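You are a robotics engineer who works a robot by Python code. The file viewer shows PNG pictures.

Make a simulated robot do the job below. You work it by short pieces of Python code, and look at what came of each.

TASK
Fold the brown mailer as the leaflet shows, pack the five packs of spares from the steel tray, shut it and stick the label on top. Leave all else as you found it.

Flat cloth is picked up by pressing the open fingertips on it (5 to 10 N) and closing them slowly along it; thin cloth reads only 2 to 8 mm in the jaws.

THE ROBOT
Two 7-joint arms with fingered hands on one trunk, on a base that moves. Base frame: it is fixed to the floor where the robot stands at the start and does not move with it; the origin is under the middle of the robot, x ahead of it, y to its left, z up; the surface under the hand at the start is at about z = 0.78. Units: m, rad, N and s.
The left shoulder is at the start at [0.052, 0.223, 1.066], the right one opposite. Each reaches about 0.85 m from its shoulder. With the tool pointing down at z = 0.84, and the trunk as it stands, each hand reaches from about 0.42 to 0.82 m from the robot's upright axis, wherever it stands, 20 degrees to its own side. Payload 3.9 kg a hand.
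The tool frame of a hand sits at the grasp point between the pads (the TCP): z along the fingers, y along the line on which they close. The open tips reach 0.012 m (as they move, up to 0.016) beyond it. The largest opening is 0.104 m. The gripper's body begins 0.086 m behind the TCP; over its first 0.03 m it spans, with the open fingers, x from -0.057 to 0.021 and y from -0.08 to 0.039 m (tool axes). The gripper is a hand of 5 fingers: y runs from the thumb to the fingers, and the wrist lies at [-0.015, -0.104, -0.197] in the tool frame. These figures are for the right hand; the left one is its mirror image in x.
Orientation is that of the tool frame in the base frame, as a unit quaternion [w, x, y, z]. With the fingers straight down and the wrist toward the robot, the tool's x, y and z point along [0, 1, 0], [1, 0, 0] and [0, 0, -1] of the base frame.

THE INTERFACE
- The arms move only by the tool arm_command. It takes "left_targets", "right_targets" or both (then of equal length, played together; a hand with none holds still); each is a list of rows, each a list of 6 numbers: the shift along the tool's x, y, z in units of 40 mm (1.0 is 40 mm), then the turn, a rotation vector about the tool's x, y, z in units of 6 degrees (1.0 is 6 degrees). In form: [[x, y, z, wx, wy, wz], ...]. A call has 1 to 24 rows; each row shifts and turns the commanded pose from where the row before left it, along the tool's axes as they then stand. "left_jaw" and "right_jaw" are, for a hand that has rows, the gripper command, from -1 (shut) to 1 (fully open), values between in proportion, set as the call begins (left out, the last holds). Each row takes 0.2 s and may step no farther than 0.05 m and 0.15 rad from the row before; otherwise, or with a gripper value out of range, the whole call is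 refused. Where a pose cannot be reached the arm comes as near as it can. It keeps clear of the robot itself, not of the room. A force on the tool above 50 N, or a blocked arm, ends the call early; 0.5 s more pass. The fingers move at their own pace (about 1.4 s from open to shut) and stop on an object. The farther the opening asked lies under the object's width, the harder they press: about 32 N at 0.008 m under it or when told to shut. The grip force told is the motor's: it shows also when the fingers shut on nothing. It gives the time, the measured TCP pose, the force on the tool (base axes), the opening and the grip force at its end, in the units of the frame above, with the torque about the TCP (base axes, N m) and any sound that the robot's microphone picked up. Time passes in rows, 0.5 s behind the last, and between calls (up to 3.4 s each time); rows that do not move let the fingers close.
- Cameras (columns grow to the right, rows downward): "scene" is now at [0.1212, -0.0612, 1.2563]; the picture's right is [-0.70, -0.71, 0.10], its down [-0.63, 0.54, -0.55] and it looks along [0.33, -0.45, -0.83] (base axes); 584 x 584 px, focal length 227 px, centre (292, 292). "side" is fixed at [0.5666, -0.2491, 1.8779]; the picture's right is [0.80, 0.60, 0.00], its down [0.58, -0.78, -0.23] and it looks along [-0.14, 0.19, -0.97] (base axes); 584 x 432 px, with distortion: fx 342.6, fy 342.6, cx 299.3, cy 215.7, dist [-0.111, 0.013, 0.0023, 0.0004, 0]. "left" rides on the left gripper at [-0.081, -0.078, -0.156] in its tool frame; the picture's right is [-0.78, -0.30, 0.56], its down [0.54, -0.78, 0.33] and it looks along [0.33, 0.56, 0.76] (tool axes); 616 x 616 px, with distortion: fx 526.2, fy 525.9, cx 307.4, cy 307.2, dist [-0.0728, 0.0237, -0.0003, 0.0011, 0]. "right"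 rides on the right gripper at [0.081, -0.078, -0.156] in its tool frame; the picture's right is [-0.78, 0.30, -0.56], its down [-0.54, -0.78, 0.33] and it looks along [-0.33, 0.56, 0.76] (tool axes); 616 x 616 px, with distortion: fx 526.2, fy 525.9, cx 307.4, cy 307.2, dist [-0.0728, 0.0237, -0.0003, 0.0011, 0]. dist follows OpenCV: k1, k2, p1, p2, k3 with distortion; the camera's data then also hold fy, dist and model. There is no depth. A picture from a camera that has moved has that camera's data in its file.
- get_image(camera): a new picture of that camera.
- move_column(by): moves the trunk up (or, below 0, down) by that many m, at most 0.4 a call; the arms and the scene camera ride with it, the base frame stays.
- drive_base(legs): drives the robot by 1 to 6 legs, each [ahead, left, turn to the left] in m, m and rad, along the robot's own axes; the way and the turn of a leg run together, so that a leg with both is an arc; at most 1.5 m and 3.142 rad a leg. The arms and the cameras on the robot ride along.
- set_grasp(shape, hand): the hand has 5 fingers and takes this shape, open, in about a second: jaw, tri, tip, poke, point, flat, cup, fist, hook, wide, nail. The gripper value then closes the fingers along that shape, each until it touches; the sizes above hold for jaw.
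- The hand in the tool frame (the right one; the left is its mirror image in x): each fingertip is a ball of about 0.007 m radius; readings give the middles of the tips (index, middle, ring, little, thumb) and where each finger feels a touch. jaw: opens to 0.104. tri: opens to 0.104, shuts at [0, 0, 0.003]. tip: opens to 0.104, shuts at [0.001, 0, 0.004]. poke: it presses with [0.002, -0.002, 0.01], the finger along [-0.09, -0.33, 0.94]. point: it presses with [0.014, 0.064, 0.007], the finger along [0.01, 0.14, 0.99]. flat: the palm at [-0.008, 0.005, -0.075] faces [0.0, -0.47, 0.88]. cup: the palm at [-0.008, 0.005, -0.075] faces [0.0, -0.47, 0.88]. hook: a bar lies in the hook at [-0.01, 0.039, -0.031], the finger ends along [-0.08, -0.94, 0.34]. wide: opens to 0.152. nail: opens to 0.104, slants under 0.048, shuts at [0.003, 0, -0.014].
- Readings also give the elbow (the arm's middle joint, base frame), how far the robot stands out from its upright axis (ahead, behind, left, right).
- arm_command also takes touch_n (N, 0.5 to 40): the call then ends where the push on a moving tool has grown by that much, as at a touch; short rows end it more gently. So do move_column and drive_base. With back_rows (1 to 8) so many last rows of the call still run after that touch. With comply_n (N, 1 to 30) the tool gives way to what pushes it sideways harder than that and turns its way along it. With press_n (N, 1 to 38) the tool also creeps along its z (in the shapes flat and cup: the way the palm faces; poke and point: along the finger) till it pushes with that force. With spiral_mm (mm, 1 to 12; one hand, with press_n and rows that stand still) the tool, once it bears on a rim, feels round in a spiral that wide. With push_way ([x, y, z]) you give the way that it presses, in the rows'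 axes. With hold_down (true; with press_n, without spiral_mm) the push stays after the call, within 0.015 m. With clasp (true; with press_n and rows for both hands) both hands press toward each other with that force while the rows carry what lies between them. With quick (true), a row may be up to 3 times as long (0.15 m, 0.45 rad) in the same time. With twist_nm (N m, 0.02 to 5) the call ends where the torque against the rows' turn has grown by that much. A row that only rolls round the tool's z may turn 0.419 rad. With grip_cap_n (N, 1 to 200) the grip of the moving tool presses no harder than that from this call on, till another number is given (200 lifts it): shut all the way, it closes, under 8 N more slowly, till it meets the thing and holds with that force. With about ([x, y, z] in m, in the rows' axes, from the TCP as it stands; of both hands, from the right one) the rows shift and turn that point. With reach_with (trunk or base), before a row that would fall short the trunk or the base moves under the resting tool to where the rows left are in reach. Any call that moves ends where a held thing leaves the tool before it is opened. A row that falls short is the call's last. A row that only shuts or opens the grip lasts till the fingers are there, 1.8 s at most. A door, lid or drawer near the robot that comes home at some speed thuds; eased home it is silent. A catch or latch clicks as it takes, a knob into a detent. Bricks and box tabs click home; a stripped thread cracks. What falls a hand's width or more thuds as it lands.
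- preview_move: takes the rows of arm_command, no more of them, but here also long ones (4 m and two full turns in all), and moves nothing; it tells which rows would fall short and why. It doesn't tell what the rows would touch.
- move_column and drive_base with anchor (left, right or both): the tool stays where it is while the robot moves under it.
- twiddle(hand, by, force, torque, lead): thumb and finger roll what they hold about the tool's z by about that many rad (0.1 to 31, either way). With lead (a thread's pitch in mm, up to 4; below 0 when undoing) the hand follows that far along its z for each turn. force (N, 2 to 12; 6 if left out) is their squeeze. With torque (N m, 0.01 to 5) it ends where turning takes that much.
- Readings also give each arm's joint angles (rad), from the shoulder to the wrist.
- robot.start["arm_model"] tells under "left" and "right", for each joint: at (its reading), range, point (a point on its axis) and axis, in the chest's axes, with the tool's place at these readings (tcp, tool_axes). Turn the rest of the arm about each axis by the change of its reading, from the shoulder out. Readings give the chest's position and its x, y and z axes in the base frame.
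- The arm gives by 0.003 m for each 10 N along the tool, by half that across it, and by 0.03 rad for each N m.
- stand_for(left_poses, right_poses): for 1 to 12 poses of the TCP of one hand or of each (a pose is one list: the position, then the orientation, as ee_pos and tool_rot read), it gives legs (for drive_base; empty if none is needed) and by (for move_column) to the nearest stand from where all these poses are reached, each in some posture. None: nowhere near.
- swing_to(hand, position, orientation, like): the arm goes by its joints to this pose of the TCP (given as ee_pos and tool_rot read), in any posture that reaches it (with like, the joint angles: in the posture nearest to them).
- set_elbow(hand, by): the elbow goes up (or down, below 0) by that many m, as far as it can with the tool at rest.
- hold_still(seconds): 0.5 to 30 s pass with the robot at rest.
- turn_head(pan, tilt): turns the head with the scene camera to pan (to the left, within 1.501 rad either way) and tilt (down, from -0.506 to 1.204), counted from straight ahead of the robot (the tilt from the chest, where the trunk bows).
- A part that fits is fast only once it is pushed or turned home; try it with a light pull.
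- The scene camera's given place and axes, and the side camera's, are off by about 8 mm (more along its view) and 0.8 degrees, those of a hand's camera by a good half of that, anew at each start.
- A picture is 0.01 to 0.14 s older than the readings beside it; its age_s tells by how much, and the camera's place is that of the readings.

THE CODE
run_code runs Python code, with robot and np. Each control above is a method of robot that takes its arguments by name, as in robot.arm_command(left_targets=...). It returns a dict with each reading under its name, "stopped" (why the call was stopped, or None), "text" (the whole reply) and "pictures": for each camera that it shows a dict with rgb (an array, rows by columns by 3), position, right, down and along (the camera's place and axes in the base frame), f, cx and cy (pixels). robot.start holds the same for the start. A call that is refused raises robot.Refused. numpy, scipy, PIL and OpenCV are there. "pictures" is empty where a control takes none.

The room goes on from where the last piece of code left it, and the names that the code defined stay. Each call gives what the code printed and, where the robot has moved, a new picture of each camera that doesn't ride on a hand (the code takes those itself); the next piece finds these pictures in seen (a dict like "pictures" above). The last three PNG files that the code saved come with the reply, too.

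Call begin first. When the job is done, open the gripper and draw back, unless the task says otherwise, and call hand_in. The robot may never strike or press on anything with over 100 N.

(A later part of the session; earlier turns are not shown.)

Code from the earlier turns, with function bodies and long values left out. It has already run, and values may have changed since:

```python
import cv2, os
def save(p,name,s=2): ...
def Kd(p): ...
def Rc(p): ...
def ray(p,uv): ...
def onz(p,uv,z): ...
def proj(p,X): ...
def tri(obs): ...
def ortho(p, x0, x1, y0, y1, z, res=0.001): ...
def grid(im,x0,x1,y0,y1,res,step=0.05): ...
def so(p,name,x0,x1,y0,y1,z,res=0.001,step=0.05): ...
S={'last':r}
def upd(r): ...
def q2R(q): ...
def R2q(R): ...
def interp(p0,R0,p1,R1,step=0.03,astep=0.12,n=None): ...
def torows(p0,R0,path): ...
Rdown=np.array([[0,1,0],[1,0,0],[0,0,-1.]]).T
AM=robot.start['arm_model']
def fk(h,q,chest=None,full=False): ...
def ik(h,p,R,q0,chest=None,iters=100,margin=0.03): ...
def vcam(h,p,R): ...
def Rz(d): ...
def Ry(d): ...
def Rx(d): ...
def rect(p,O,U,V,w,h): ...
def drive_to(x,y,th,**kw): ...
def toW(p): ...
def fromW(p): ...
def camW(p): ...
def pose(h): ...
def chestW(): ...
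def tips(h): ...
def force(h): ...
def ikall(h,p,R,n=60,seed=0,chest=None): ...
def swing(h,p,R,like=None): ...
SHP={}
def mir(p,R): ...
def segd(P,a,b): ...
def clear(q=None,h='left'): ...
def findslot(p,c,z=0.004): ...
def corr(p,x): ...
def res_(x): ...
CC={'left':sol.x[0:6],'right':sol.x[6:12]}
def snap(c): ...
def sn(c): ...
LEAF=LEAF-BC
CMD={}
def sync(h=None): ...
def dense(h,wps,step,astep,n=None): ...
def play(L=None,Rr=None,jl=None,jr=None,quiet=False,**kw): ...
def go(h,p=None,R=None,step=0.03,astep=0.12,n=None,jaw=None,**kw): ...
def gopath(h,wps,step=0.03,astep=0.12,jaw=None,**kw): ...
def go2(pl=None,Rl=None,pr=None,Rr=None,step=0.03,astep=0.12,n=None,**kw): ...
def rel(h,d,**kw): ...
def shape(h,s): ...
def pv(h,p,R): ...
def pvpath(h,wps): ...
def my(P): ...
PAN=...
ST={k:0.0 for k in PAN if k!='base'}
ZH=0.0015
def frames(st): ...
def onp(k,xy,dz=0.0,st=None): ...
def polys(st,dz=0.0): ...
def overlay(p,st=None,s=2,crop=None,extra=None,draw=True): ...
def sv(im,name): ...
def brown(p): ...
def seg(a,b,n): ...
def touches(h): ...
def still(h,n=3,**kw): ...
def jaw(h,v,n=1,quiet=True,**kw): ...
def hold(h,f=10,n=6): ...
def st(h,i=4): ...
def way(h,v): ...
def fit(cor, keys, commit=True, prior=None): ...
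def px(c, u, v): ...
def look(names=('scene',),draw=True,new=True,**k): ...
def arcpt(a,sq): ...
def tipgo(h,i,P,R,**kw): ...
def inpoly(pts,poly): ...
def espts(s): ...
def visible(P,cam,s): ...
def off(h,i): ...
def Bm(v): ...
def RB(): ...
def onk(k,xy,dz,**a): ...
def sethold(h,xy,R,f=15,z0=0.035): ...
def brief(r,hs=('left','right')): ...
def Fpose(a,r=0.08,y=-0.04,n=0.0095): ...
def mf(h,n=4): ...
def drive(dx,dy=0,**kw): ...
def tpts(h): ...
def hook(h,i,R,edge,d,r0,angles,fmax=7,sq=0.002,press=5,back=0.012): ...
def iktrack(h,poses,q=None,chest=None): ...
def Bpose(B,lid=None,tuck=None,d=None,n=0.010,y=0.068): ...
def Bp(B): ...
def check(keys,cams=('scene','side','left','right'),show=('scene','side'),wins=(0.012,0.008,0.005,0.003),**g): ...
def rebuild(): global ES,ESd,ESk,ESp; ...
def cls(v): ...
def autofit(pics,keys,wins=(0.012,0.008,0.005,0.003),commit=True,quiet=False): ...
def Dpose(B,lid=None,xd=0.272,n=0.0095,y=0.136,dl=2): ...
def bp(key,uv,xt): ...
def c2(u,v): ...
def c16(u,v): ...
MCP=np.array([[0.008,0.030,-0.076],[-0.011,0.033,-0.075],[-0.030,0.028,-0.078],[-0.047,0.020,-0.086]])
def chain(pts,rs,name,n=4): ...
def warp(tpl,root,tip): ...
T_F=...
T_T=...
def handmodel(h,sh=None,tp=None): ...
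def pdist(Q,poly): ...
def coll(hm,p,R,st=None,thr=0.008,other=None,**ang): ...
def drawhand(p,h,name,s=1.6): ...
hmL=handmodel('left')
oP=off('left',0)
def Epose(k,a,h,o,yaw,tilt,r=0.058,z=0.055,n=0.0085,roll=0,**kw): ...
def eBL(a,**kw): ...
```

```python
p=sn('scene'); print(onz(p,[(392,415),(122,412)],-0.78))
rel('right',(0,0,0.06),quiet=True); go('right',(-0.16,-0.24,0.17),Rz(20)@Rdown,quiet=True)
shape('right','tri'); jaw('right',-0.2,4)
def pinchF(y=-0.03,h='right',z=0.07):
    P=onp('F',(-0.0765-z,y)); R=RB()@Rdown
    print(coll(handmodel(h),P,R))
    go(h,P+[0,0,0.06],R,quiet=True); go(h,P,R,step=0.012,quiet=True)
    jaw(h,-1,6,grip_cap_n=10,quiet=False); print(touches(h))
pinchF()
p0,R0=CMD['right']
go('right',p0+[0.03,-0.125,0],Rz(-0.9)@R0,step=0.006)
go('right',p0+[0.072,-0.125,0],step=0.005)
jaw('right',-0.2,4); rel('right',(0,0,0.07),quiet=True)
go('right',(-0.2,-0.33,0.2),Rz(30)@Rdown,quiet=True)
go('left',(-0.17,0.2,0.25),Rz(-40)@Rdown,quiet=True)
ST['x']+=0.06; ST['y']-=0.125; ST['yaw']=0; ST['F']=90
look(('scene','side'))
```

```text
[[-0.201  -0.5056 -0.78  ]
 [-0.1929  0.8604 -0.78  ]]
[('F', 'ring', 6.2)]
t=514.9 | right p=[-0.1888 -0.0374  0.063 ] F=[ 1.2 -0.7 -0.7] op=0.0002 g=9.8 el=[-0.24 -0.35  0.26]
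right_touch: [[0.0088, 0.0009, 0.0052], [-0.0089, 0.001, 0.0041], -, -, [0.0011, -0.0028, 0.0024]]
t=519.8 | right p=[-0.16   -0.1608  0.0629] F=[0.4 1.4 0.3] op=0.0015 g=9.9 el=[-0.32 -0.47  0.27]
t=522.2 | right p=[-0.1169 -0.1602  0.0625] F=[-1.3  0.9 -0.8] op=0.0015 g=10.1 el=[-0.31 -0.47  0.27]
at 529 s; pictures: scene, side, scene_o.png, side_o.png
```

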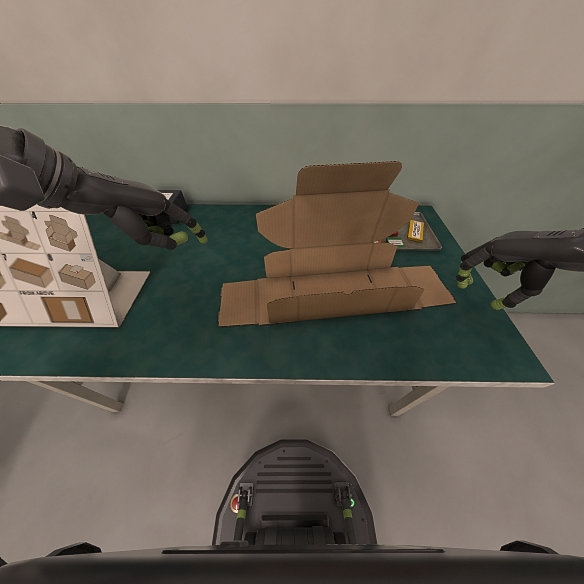

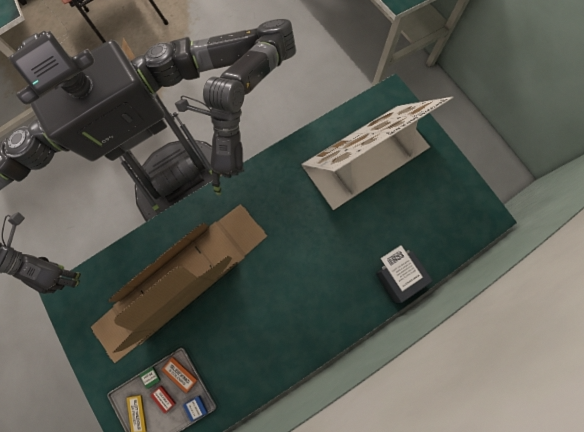

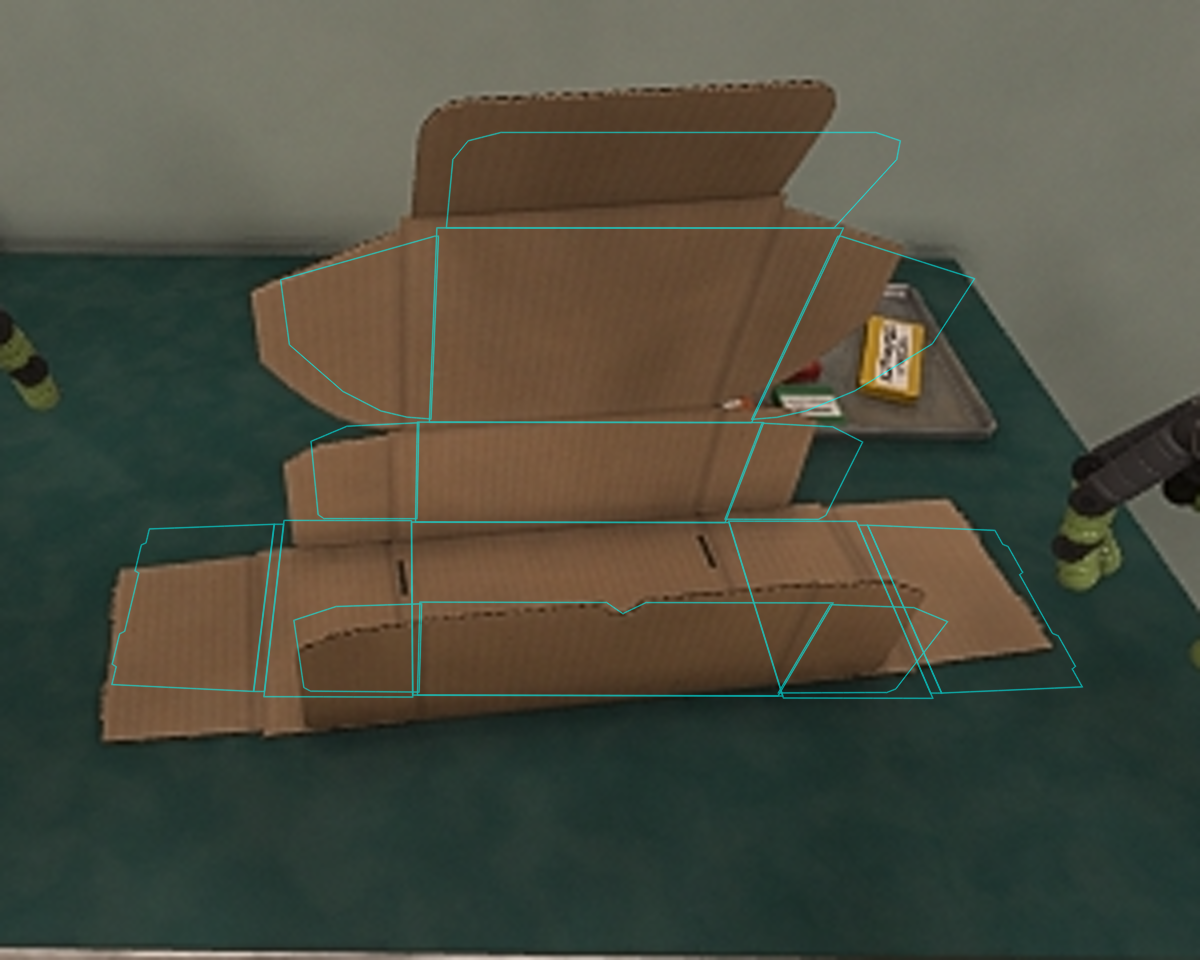

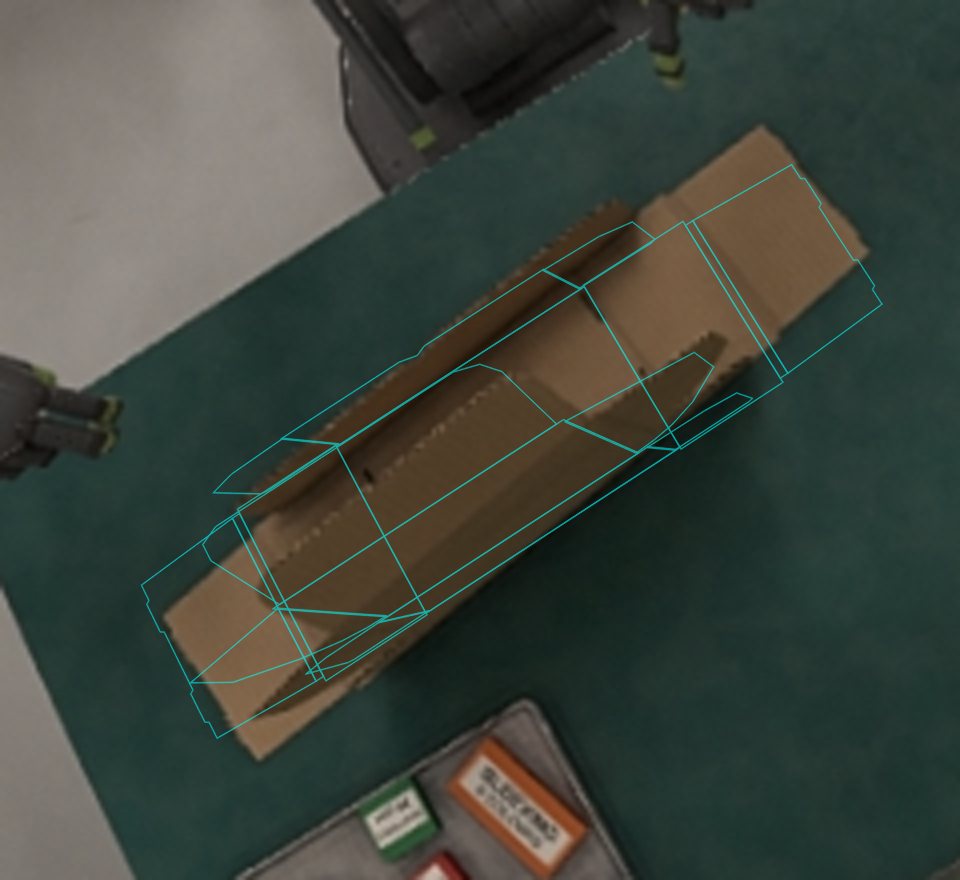

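```python
p=S['scene']; q=S['side']
fit([(p,'iL',(-0.069,0.312),px('scene',102,740)),(p,'iL',(0.069,0.312),px('scene',120,570)),(p,'iR',(-0.069,-0.312),px('scene',1052,648)),(p,'iR',(0.069,-0.312),px('scene',950,500)),
     (p,'lid',(0.317,0.107),px('scene',402,218)),(p,'dL',(0.285,0.193),px('scene',251,294)),(p,'eBL',(0.1535,0.187),px('scene',284,464)),(p,'eFL',(-0.1535,0.187),px('scene',299,652)),(q,'dL',(0.285,0.193),px('side',727,338)),(q,'dR',(0.285,-0.193),px('side',253,716))],['x','y','yaw','F','B','lid'])
autofit([p,q],['x','y','yaw','F','B','lid','tuck'],wins=(0.008,0.005,0.003)); look(('scene','side'),new=False)
```

```text
{'x': -0.0522, 'y': -0.1221, 'yaw': 6.8047, 'F': 93.4565, 'B': 76.419, 'lid': 17.2329} [-0.5  0.3 -0.7  0.7  0.8 -0.4  0.6  0.1 -0.2  0.8 -0.9 -2.3 -0.6 -2.2 -1.8  0.1 -2.6 -1.  -1.   2.2]
{'x': -0.0519, 'y': -0.1218, 'yaw': 6.9, 'F': 94.0, 'B': 78.9, 'lid': 14.1, 'tuck': 22.1} {'F': 88, 'B': 30, 'lid': 36, 'tuck': 68} [[0.3, 0.0, -0.2], [-0.3, -0.0, 0.1]]
at 529 s; pictures: scene_o.png, side_o.png
```

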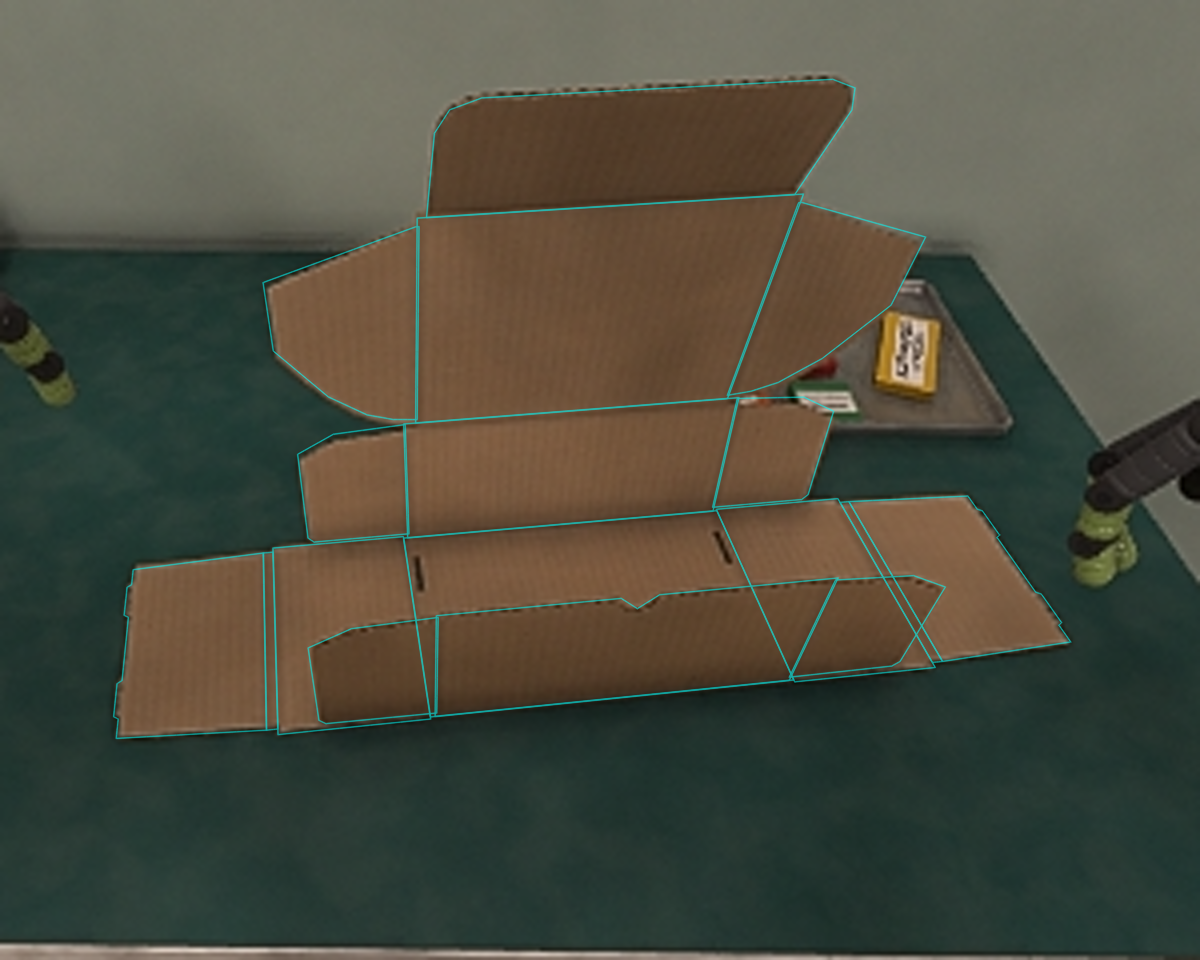

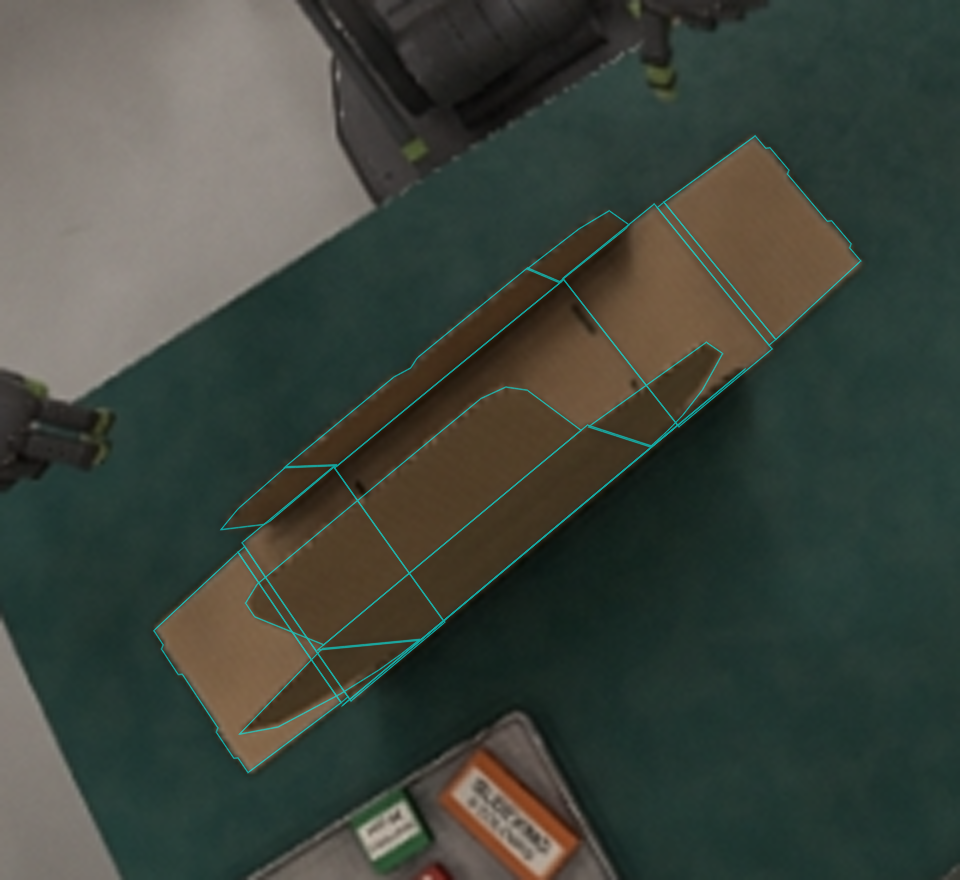

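```python
def driveW(x,y,deg):
    b=fromW((x,y,0)); r=drive_to(b[0],b[1],np.radians(deg-19)); sync(); print(toW([*r['robot x, y, heading'][:2],0.78]),np.degrees(r['robot x, y, heading'][2])+19); brief(r)
driveW(-0.585,-0.165,5)
shape('right','jaw'); jaw('right',-0.7,4)
def armclear(h,poses):
    q=np.array(S['last'][h+'_joint angles']); c=chestW(); rg=np.array(AM[h]['range']); o=[]
    for p,R in poses:
        q,e=ik(h,p,R,q,c); o.append((round(e*1000,1),round(float(min((q-rg[:,0]).min(),(rg[:,1]-q).min())),2),clear(q,h) if h=='left' else 0))
    print('err mm, margin, leaflet',o)
check(['x','y','yaw','F','B','lid','tuck'],show=('left','right'),wins=(0.008,0.005,0.003))
def eBL(a,**kw): return Epose('eBL',a,'left',oP,np.interp(a,[0,50,90,130],[-80,-40,-10,-10]),np.interp(a,[0,50,90,130],[-25,-20,-5,0]),B=np.interp(a,[0,20,90,130],[82,90,91,86]),**kw)
for a in range(0,135,15): print(a,coll(hmL,*eBL(a),eBL=a,B=np.interp(a,[0,20,90,130],[82,90,91,86])))
armclear('left',[eBL(a) for a in (0,30,60,90,130)])
```

```text
[-0.3006, -0.31, -0.249] None
[-0.5889 -0.1644  0.    ] 4.733350901242501
t=530.8 | left p=[-0.1844  0.0762  0.2519] F=[ 0.4 -0.5 -0.5] op=0.0960 g=0.0 el=[-0.43  0.36  0.32] | right p=[-0.1701 -0.4508  0.1918] F=[ 0.5  0.5 -0.3] op=0.0426 g=0.1 el=[-0.47 -0.71  0.3 ]
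{'x': -0.0524, 'y': -0.1216, 'yaw': 6.8, 'F': 94.1, 'B': 83.1, 'lid': 6.9, 'tuck': 24.9} {'F': 134, 'B': 75, 'lid': 73, 'tuck': 91} [[0.5, -0.9, -1.0], [0.1, -0.1, -0.0], [0.6, 0.9, 1.6], [-1.2, 0.1, -0.9]]
0 [('eBL', 'index', -4.8), ('eBL', 'index_tip', 0.0)]
15 [('eBL', 'index', -1.6), ('eBL', 'index_tip', 0.0)]
30 [('eBL', 'index', -0.2), ('eBL', 'index_tip', -0.0)]
45 [('eBL', 'index', 0.1), ('eBL', 'index_tip', 0.0)]
60 [('eBL', 'index', 0.1), ('eBL', 'index_tip', 0.0)]
75 [('eFL', 'thumb', 0.4), ('eBL', 'index', 0.2), ('eBL', 'index_tip', 0.0)]
90 [('eFL', 'thumb', -2.0), ('eBL', 'index', 0.2), ('eBL', 'index_tip', 0.0)]
105 [('F', 'thumb', 3.7), ('eFL', 'thumb', 2.8), ('eBL', 'index', 0.2), ('eBL', 'index_tip', -0.0)]
120 [('eBL', 'index', 0.3), ('eBL', 'index_tip', -0.0)]
err mm, margin, leaflet [(np.float64(0.2), 0.53, 0.076), (np.float64(0.3), 0.8, 0.141), (np.float64(0.2), 0.44, 0.246), (np.float64(0.0), 0.33, 0.253), (np.float64(0.1), 0.47, 0.239)]
at 535 s; pictures: scene, side, left_o.png, right_o.png
```

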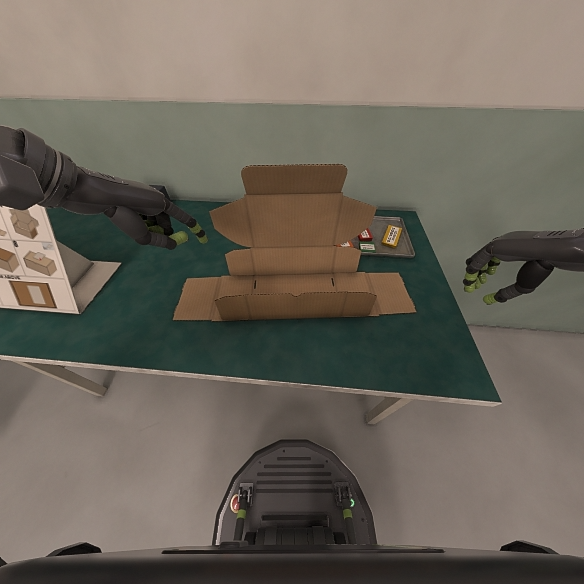

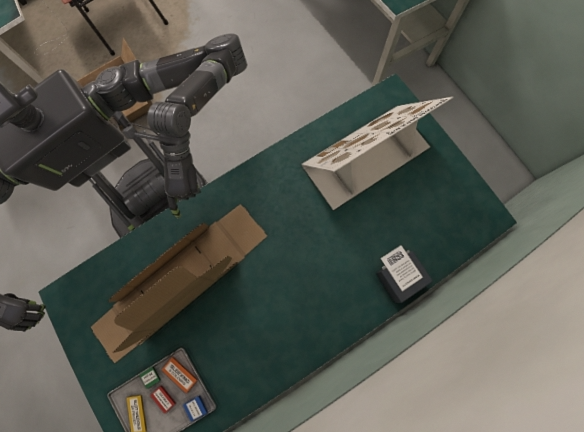

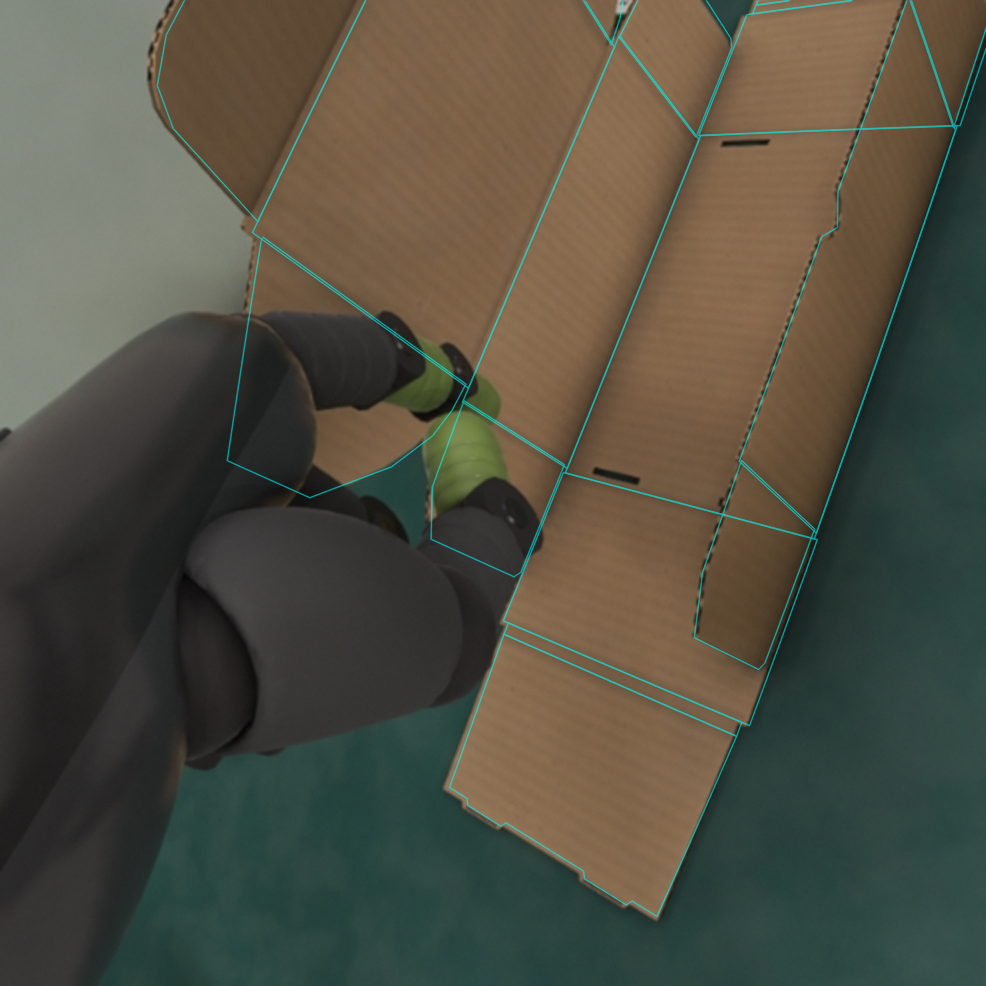

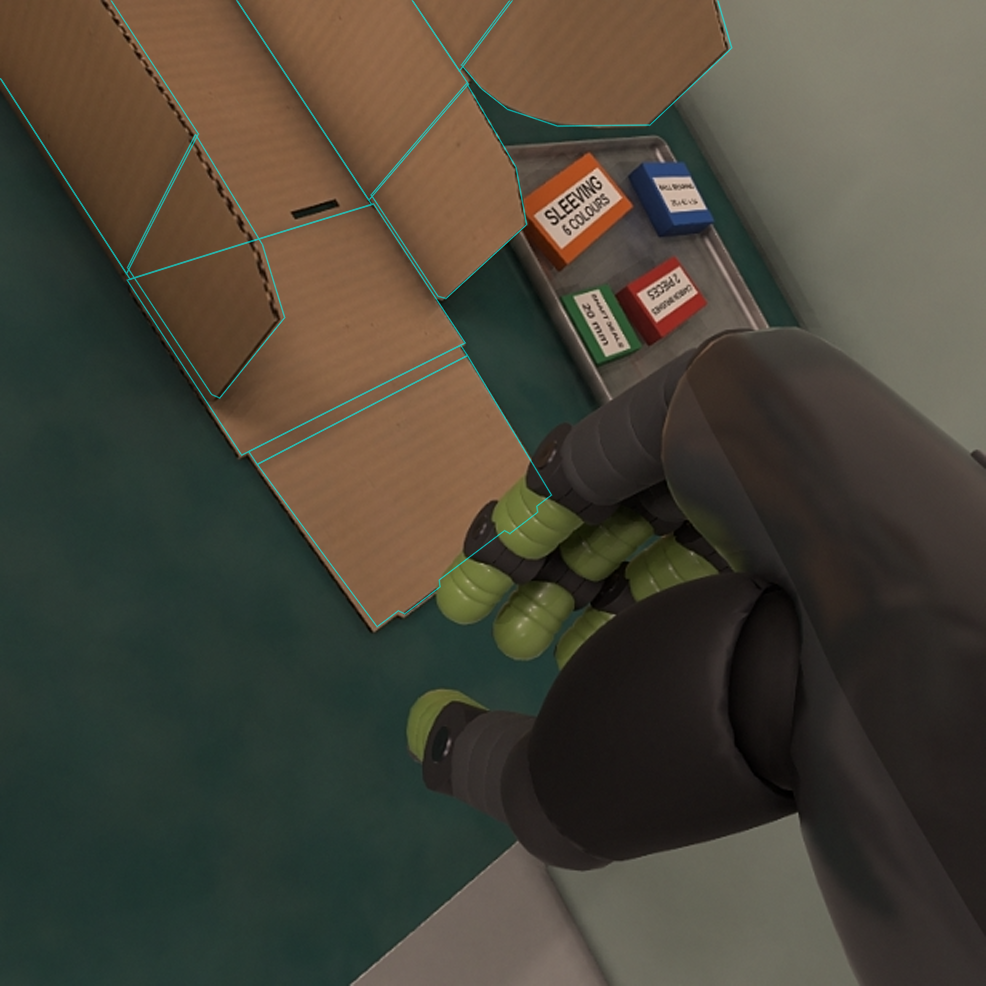

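```python
import inspect
print(ST)
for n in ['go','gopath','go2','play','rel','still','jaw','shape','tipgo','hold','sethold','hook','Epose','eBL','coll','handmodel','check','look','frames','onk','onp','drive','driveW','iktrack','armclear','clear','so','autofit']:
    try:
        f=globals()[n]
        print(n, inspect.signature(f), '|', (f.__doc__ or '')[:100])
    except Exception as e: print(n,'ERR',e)
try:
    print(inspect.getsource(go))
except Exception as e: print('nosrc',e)
print(PAN)
look(['side','scene'])
```

```text
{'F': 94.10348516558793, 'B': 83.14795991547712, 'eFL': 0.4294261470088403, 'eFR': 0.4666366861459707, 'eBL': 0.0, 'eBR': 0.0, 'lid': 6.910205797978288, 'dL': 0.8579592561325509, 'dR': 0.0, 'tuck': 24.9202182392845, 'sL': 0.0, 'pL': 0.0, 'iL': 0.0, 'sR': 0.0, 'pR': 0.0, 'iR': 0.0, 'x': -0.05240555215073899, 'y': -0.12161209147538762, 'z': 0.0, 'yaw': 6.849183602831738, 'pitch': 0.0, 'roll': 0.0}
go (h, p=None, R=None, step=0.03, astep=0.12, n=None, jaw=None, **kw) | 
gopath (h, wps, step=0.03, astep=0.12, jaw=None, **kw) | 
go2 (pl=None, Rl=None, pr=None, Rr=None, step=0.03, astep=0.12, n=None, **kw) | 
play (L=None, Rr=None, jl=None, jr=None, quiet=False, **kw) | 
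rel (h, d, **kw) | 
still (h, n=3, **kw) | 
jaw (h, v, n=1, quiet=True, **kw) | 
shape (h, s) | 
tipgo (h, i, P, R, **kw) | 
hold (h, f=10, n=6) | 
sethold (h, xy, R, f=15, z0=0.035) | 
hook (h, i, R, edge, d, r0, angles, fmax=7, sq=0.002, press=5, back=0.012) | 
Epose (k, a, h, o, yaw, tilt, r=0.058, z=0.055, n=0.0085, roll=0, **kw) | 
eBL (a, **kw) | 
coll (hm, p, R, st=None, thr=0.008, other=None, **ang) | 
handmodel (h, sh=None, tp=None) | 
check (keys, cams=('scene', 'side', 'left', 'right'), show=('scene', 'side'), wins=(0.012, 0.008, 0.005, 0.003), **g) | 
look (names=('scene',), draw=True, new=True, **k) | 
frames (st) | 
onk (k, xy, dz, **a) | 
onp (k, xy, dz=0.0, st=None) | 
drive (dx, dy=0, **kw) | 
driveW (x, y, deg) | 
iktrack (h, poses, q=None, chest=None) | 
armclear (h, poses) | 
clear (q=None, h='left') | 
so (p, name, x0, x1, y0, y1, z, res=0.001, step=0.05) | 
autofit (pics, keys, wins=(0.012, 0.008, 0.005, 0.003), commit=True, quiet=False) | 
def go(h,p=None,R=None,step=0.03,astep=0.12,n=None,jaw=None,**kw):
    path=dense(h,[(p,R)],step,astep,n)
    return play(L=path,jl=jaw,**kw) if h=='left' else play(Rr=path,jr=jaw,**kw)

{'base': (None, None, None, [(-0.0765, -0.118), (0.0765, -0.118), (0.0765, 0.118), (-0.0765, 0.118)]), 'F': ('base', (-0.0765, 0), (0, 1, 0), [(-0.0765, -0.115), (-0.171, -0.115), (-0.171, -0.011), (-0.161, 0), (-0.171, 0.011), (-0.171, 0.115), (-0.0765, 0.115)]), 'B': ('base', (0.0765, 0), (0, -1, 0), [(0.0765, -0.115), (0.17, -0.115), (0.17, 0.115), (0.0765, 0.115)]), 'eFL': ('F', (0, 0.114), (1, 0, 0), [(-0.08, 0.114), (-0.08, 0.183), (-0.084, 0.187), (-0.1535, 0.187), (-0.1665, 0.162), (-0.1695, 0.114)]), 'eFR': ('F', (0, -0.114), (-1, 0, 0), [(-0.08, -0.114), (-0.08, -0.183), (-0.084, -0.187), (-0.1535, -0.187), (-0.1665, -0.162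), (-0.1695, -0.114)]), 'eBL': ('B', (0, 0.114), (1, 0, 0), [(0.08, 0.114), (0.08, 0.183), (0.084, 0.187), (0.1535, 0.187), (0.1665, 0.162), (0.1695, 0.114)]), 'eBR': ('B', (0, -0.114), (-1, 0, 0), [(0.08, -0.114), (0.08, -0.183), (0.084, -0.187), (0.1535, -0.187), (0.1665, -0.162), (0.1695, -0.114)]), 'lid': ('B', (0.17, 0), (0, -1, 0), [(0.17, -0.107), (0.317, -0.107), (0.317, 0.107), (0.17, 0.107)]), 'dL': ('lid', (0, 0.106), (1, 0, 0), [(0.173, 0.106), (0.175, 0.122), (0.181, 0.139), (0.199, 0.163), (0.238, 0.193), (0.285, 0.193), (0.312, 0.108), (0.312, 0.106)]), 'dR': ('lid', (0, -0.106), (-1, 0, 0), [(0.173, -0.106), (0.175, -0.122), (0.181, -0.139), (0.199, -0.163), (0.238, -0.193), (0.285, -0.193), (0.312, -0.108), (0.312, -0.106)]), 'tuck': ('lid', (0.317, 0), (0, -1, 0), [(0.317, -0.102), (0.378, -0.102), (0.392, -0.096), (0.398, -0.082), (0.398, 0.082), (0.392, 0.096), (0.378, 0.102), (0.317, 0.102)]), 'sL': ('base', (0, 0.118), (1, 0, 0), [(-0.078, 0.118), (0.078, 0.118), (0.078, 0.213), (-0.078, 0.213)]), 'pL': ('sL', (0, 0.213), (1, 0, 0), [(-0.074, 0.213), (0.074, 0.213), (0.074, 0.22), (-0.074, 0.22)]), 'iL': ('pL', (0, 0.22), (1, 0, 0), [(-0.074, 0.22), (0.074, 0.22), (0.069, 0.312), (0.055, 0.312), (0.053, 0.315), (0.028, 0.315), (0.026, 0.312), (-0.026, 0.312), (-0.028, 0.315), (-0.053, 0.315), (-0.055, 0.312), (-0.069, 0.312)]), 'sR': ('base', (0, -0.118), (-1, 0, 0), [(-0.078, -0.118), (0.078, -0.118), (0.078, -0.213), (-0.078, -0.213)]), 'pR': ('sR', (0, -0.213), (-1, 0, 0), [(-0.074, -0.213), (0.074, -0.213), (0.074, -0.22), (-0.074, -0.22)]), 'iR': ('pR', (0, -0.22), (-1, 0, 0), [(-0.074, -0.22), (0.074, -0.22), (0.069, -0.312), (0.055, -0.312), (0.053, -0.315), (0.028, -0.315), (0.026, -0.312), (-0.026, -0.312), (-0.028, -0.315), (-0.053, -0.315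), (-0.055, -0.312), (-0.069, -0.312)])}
at 535 s; pictures: side_o.png, scene_o.png
```

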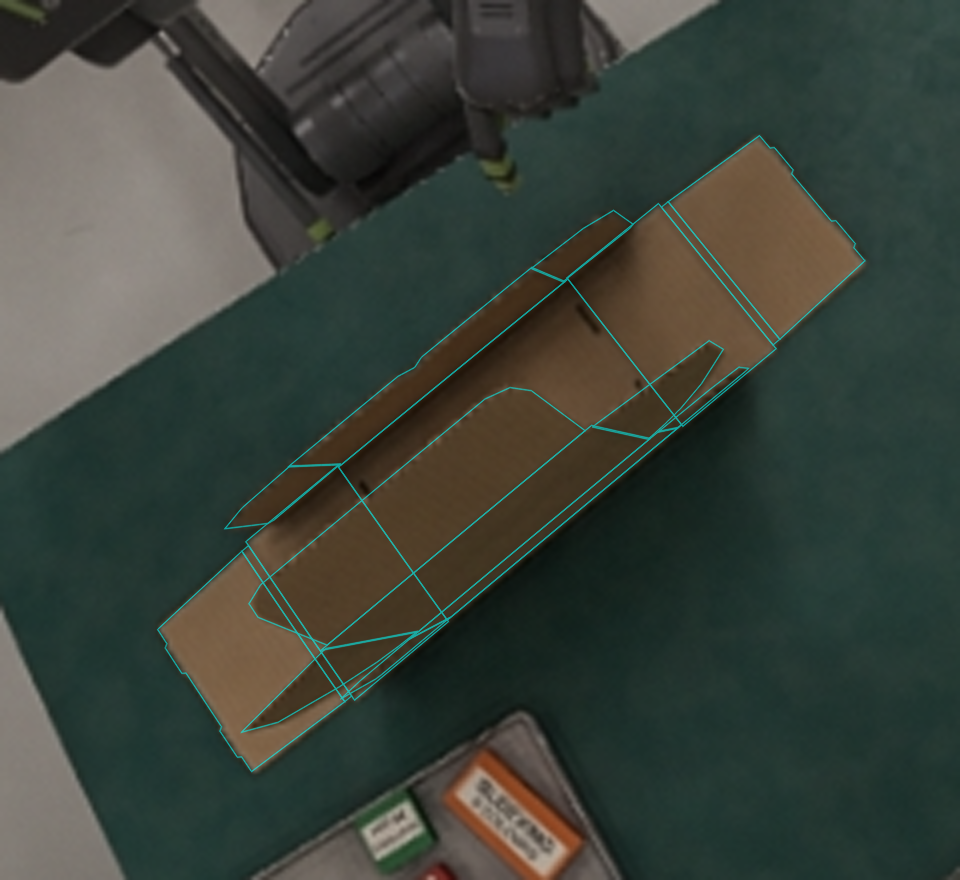

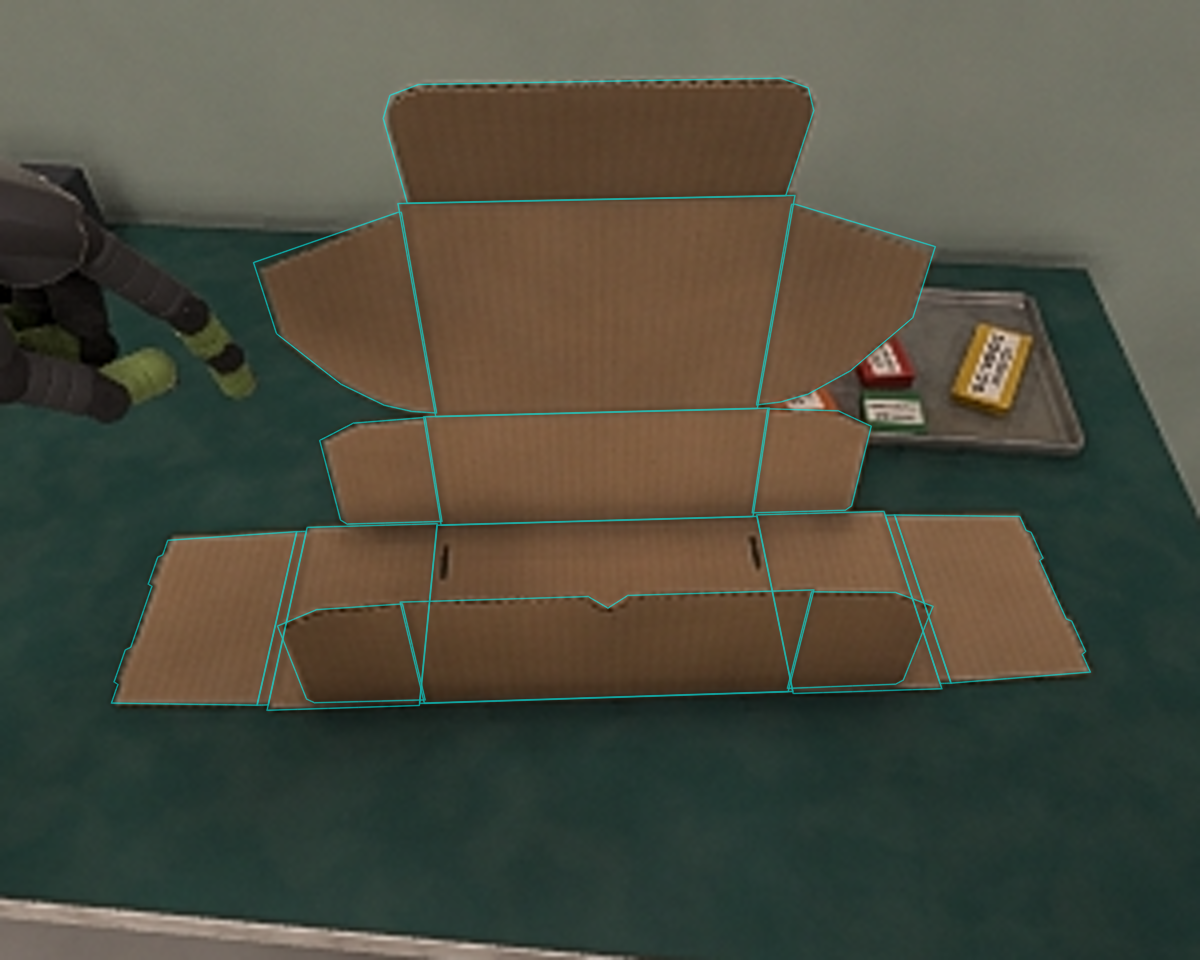

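```python
brief(S['last'])
print(S['last']['text'])
for a in (0,20,45,60,75,90,105,120,130):
    p,R=eBL(a); print(a,p.round(3),coll(hmL,p,R,eBL=a,B=float(np.interp(a,[0,20,90,130],[82,90,91,86]))))
```

```text
t=534.8 | left p=[-0.1837  0.0757  0.2508] F=[ 0.6  0.1 -0.4] op=0.0960 g=0.1 el=[-0.43  0.36  0.32] | right p=[-0.1709 -0.4514  0.1922] F=[ 0.2 -0.3  0.4] op=0.0142 g=0.1 el=[-0.47 -0.71  0.3 ]
time: 534.8
left_ee_pos: [0.1607, -0.2149, 1.0308]
left_tool_rot: [-0.001, 0.952, 0.306, -0.001]
left_contact_force: [0.6, -0.1, -0.4]
left_mean force: [0.01, -0.08, -0.07]
left_wrist_torque: [0.02, 0.03, -0.04]
left_opening: 0.096
left_finger_force: 0.1
left_shape: point
left_fingertips: [[-0.0137, 0.0638, 0.0], [0.0095, -0.0072, -0.0565], [0.0239, -0.01, -0.062], [0.0371, -0.0101, -0.0665], [-0.0179, 0.0309, -0.0265]]
left_joint angles: [1.913, 1.154, -1.225, 2.108, 1.724, -1.361, 0.323]
left_elbow: [0.0195, 0.1392, 1.1023]
right_ee_pos: [0.0012, -0.7174, 0.9722]
right_tool_rot: [-0.001, 0.603, 0.797, 0.0]
right_contact_force: [0.1, -0.4, 0.4]
right_mean force: [-0.11, -0.08, -0.03]
right_wrist_torque: [0.01, 0.02, -0.01]
right_opening: 0.0142
right_finger_force: 0.1
right_shape: jaw
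right_fingertips: [[0.0058, 0.0148, 0.0045], [-0.0109, 0.0146, 0.0038], [-0.0268, 0.0145, -0.0006], [-0.0421, 0.0161, -0.0116], [0.0006, -0.0162, 0.0034]]
right_joint angles: [1.82, 1.562, -1.299, 2.206, 1.703, -1.232, 0.161]
right_elbow: [-0.366, -0.8632, 1.0763]
right joints allow a turn about the tool's z of: [2.793, -3.142]
trunk travel left (down, up): [-0.191, 0.2]
robot x, y, heading: [-0.3005, -0.3099, -0.249]
stands out: [0.48, 0.419, 0.587, 0.618]
chest position: [-0.2877, -0.3147, 1.0734]
chest axes: [[0.959, -0.2441, -0.144], [0.2467, 0.9691, 0.0004], [0.1394, -0.0359, 0.9896]]
head pan, tilt: [0.0, 0.75]
0 [0.015 0.119 0.027] [('eBL', 'index', -4.8), ('eBL', 'index_tip', 0.0)]
20 [-0.029  0.112  0.031] [('eBL', 'index', -0.6), ('eBL', 'index_tip', 0.0)]
45 [-0.07   0.09   0.033] [('eBL', 'index', 0.1), ('eBL', 'index_tip', 0.0)]
60 [-0.089  0.07   0.037] [('eBL', 'index', 0.1), ('eBL', 'index_tip', 0.0)]
75 [-0.104  0.046  0.043] [('eFL', 'thumb', 0.4), ('eBL', 'index', 0.2), ('eBL', 'index_tip', 0.0)]
90 [-0.112  0.019  0.049] [('eFL', 'thumb', -2.0), ('eBL', 'index', 0.2), ('eBL', 'index_tip', 0.0)]
105 [-0.109  0.004  0.053] [('F', 'thumb', 3.7), ('eFL', 'thumb', 2.8), ('eBL', 'index', 0.2), ('eBL', 'index_tip', -0.0)]
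120 [-0.102 -0.01   0.056] [('eBL', 'index', 0.3), ('eBL', 'index_tip', -0.0)]
130 [-0.095 -0.018  0.059] [('eBL', 'index', 0.3), ('eBL', 'index_tip', -0.0)]
at 535 s; pictures: none, as the robot has not moved
```

```python
hmR=handmodel('right')
for xy,yaw in (((-0.005,-0.06),80),((-0.015,-0.06),70),((-0.015,-0.07),90),((-0.02,-0.08),60)):
    R=RB()@Rz(yaw)@Rdown; p=Bm((*xy,0)); p[2]=0.014
    print(xy,yaw,p.round(3),coll(hmR,p,R,thr=0.025))
    print('   ',[coll(hmL,*eBL(a),other=(hmR,p,R),eBL=a,thr=-1) for a in (90,130)])
    armclear('right',[(p+[0,0,0.15],R),(p,R)])
def eBL2(a,n=0.0085):
    return Epose('eBL',a,'left',oP,np.interp(a,[0,50,90,130],[-85,-50,-25,-15]),np.interp(a,[0,50,90,130],[-25,-20,-8,0]),z=0.062,n=n,B=np.interp(a,[0,20,90,130],[83,89,90,86]))
for a in (0,20,45,60,75,90,105,120,130):
    p,R=eBL2(a); print(a,p.round(3),coll(hmL,p,R,eBL=a,B=float(np.interp(a,[0,20,90,130],[83,89,90,86]))))
p,R=eBL2(0,0.025); print(coll(hmL,p,R,thr=0.02))
```

```text
(-0.005, -0.06) 80 [-0.05  -0.182  0.014] [('base', 'index', 2.2), ('base', 'index_tip', -0.5), ('base', 'little', 18.3), ('base', 'little_tip', 15.6), ('base', 'middle', 2.8), ('base', 'middle_tip', 0.2), ('base', 'ring', 7.2), ('base', 'ring_tip', 4.6), ('base', 'thumb', 4.0), ('base', 'thumb_tip', -0.4), ('table', 'index_tip', np.float64(2.5))]
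    [[], []]
err mm, margin, leaflet [(np.float64(0.2), 0.78, 0), (np.float64(0.1), 0.99, 0)]
(-0.015, -0.06) 70 [-0.06  -0.183  0.014] [('base', 'index', 2.2), ('base', 'index_tip', -0.5), ('base', 'little', 18.3), ('base', 'little_tip', 15.6), ('base', 'middle', 2.8), ('base', 'middle_tip', 0.2), ('base', 'ring', 7.2), ('base', 'ring_tip', 4.6), ('base', 'thumb', 4.0), ('base', 'thumb_tip', -0.4), ('F', 'thumb', 21.9), ('table', 'index_tip', np.float64(2.5))]
    [[], []]
err mm, margin, leaflet [(np.float64(0.1), 0.85, 0), (np.float64(0.1), 0.9, 0)]
(-0.015, -0.07) 90 [-0.059 -0.193  0.014] [('base', 'index', 2.2), ('base', 'index_tip', -0.5), ('base', 'little', 18.3), ('base', 'little_tip', 15.6), ('base', 'middle', 2.8), ('base', 'middle_tip', 0.2), ('base', 'ring', 7.2), ('base', 'ring_tip', 4.6), ('base', 'thumb', 4.0), ('base', 'thumb_tip', -0.4), ('sR', 'thumb', 21.7), ('sR', 'thumb_tip', 23.6), ('table', 'index_tip', np.float64(2.5))]
    [[], []]
err mm, margin, leaflet [(np.float64(0.3), 0.7, 0), (np.float64(0.1), 0.91, 0)]
(-0.02, -0.08) 60 [-0.063 -0.203  0.014] [('base', 'index', 2.2), ('base', 'index_tip', -0.5), ('base', 'little', 18.3), ('base', 'little_tip', 15.6), ('base', 'middle', 2.8), ('base', 'middle_tip', 0.2), ('base', 'ring', 7.2), ('base', 'ring_tip', 4.6), ('base', 'thumb', 4.0), ('base', 'thumb_tip', -0.4), ('F', 'palm', 24.5), ('F', 'palm_tip', 24.5), ('F', 'thumb', 12.4), ('eFR', 'thumb', 14.1), ('sR', 'thumb', 16.0), ('sR', 'thumb_tip', 16.4), ('table', 'index_tip', np.float64(2.5))]
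    [[], []]
err mm, margin, leaflet [(np.float64(0.0), 0.79, 0), (np.float64(0.1), 0.79, 0)]
0 [0.02  0.119 0.034] [('eBL', 'index', -2.5), ('eBL', 'index_tip', -0.0)]
20 [-0.021  0.115  0.038] [('eBL', 'index', 0.0), ('eBL', 'index_tip', 0.0)]
45 [-0.06   0.096  0.04 ] [('eBL', 'index', 0.2), ('eBL', 'index_tip', 0.0)]
60 [-0.08   0.079  0.044] [('eBL', 'index', 0.3), ('eBL', 'index_tip', -0.0)]
75 [-0.095  0.058  0.049] [('eBL', 'index', 0.4), ('eBL', 'index_tip', 0.0)]
90 [-0.104  0.035  0.053] [('eFL', 'thumb', 5.6), ('eBL', 'index', 0.3), ('eBL', 'index_tip', 0.0)]
105 [-0.103  0.016  0.058] [('eBL', 'index', 0.4), ('eBL', 'index_tip', 0.0)]
120 [-0.098 -0.002  0.063] [('eBL', 'index', 0.3), ('eBL', 'index_tip', 0.0)]
130 [-0.093 -0.013  0.066] [('eBL', 'index', 0.3), ('eBL', 'index_tip', 0.0)]
[('eBL', 'index', 14.2), ('eBL', 'index_tip', 16.7), ('eBL', 'thumb_tip', 18.4)]
at 535 s; pictures: none, as the robot has not moved
```

```python
def pathcoll(h,hm,wps,thr=0.008,step=0.02,other=None,**ang):
    out={}
    for p,R in dense(h,wps,step,0.1):
        for k,n,d in coll(hm,p,R,thr=thr,other=other,**ang):
            out[(k,n)]=min(out.get((k,n),99),float(d))
    return out
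Rh=RB()@Rz(80)@Rdown
w=[(Bm((-0.01,-0.28,0.15)),Rh),(Bm((-0.01,-0.2,0.07)),Rh),(Bm((-0.01,-0.06,0.04)),Rh)]
print(pathcoll('right',hmR,w,0.02))
p0,R0=eBL2(0,0.025)
wl=[(Bm((-0.02,0.29,0.22)),R0),(Bm((0.05,0.30,0.10)),R0),(p0+RB()@[0,0.04,0.0],R0),(p0,R0)]
print(pathcoll('left',hmL,wl,0.02)); armclear('left',dense('left',wl,0.05,0.3))
```

```text
{}
{('LEAFLET', 'wrist_tip'): 21.6, ('eBL', 'index'): 14.2, ('eBL', 'index_tip'): 16.7, ('eBL', 'thumb_tip'): 18.4}
err mm, margin, leaflet [(np.float64(0.2), 0.56, 0.283), (np.float64(0.2), 0.64, 0.217), (np.float64(0.3), 0.43, 0.137), (np.float64(0.2), 0.44, 0.098), (np.float64(0.0), 0.45, 0.061), (np.float64(0.1), 0.46, 0.028), (np.float64(0.1), 0.48, 0.021), (np.float64(0.2), 0.47, 0.028), (np.float64(7.4), 0.09, 0.045), (np.float64(0.2), 0.26, 0.083)]
at 535 s; pictures: none, as the robot has not moved
```

```python
wl=[(Bm((0.0,0.21,0.2))*[1,1,1],R0),(Bm((0.045,0.245,0.10)),R0),(p0,R0)]
print(p0,Bm((0,0,0)),RB().T@(p0-Bm((0,0,0))))
print(pathcoll('left',hmL,wl,0.02)); armclear('left',dense('left',wl,0.05,0.3))
gopath('right',w)
sethold('right',(-0.01,-0.06),Rh,14)
st('right')
```

```text
[0.0368 0.1209 0.032 ] [-0.0524 -0.1216  0.    ] [0.1174 0.2301 0.032 ]
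{('eBL', 'index'): -5.2, ('eBL', 'index_tip'): -7.0, ('eBL', 'thumb_tip'): 16.0}
err mm, margin, leaflet [(np.float64(0.1), 0.55, 0.297), (np.float64(0.2), 0.74, 0.233), (np.float64(0.2), 0.52, 0.159), (np.float64(0.2), 0.52, 0.13), (np.float64(0.2), 0.52, 0.102), (np.float64(0.3), 0.51, 0.077), (np.float64(0.1), 0.53, 0.07), (np.float64(0.2), 0.54, 0.073), (np.float64(0.3), 0.28, 0.083)]
t=538.9 | right p=[-0.0553 -0.1844  0.0389] F=[-0.6 -0.7  0.2] op=0.0141 g=0.1 el=[-0.23 -0.53  0.24]
t=541.9 STOP:stopped in row 9 (right hand): the force on the tool changed by as much as was asked; the  | right p=[-0.0565 -0.1822  0.0159] F=[ 0.6 -0.2  0.7] op=0.0157 g=0.1 el=[-0.23 -0.53  0.24]
t=543.4 | right p=[-0.0548 -0.1793  0.0123] F=[-0.5  1.5 12.3] op=0.0158 g=0.0 el=[-0.23 -0.53  0.23]
right tcp [-0.0548 -0.1793  0.0123] tip [-0.056  -0.1865  0.0116] F [-0.5  1.5 12.3] right_touch: [[0.0103, 0.0115, 0.0117], [-0.0064, 0.0101, 0.0109], -, -, -] | other F [0.1 1.  0. ]
at 543 s; pictures: scene, side
```

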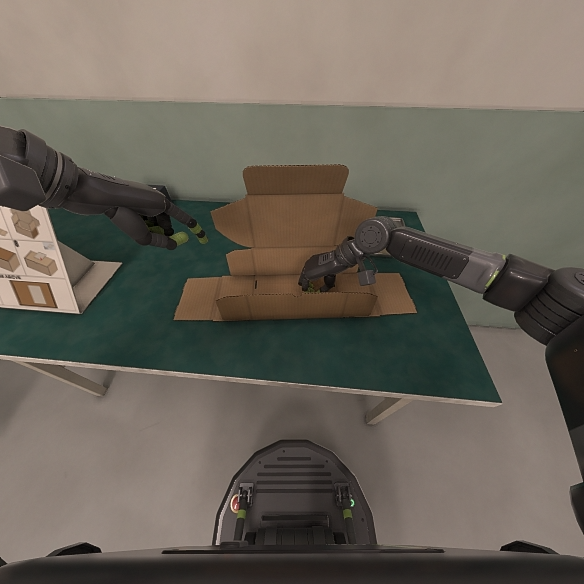

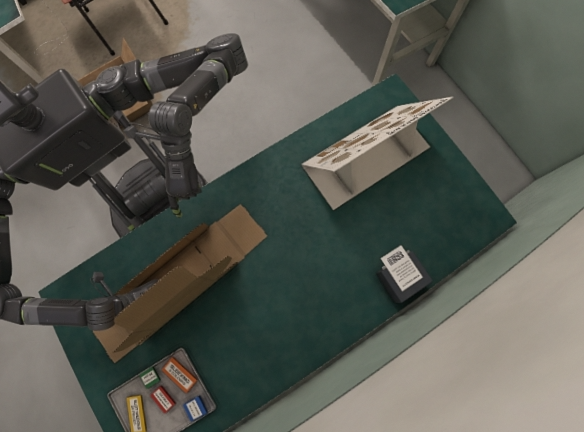

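```python
wl=[(Bm((0.0,0.22,0.2)),R0),(Bm((0.06,0.262,0.10)),R0),(Bm((0.117,0.262,0.036)),R0),(p0,R0)]
print(pathcoll('left',hmL,wl,0.02)); armclear('left',dense('left',wl,0.05,0.3))
gopath('left',wl); st('left',0); print(clear())
look(['scene','side','left'])
```

```text
{('eBL', 'index'): 13.3, ('eBL', 'index_tip'): 11.9, ('eBL', 'thumb_tip'): 18.4}
err mm, margin, leaflet [(np.float64(0.1), 0.55, 0.294), (np.float64(0.2), 0.73, 0.229), (np.float64(0.2), 0.52, 0.152), (np.float64(0.2), 0.51, 0.118), (np.float64(0.0), 0.51, 0.085), (np.float64(0.1), 0.52, 0.056), (np.float64(0.1), 0.53, 0.046), (np.float64(4.1), 0.09, 0.053), (np.float64(0.2), 0.27, 0.083)]
t=547.4 | left p=[0.0291 0.1509 0.0449] F=[-0.3  0.1  0.4] op=0.0960 g=0.0 el=[-0.27  0.21  0.23]
  >> left hand out of reach, approached as far as the arm can: row 16 (row 16: the arm is stretched; short by 0.01 m and 0.0 rad)
left tcp [0.0291 0.1509 0.0449] tip [0.0272 0.0916 0.0719] F [-0.3  0.1  0.4] None | other F [-0.1 -2.6 14.5]
0.049
at 547 s; pictures: scene, side, scene_o.png, side_o.png, left_o.png
```

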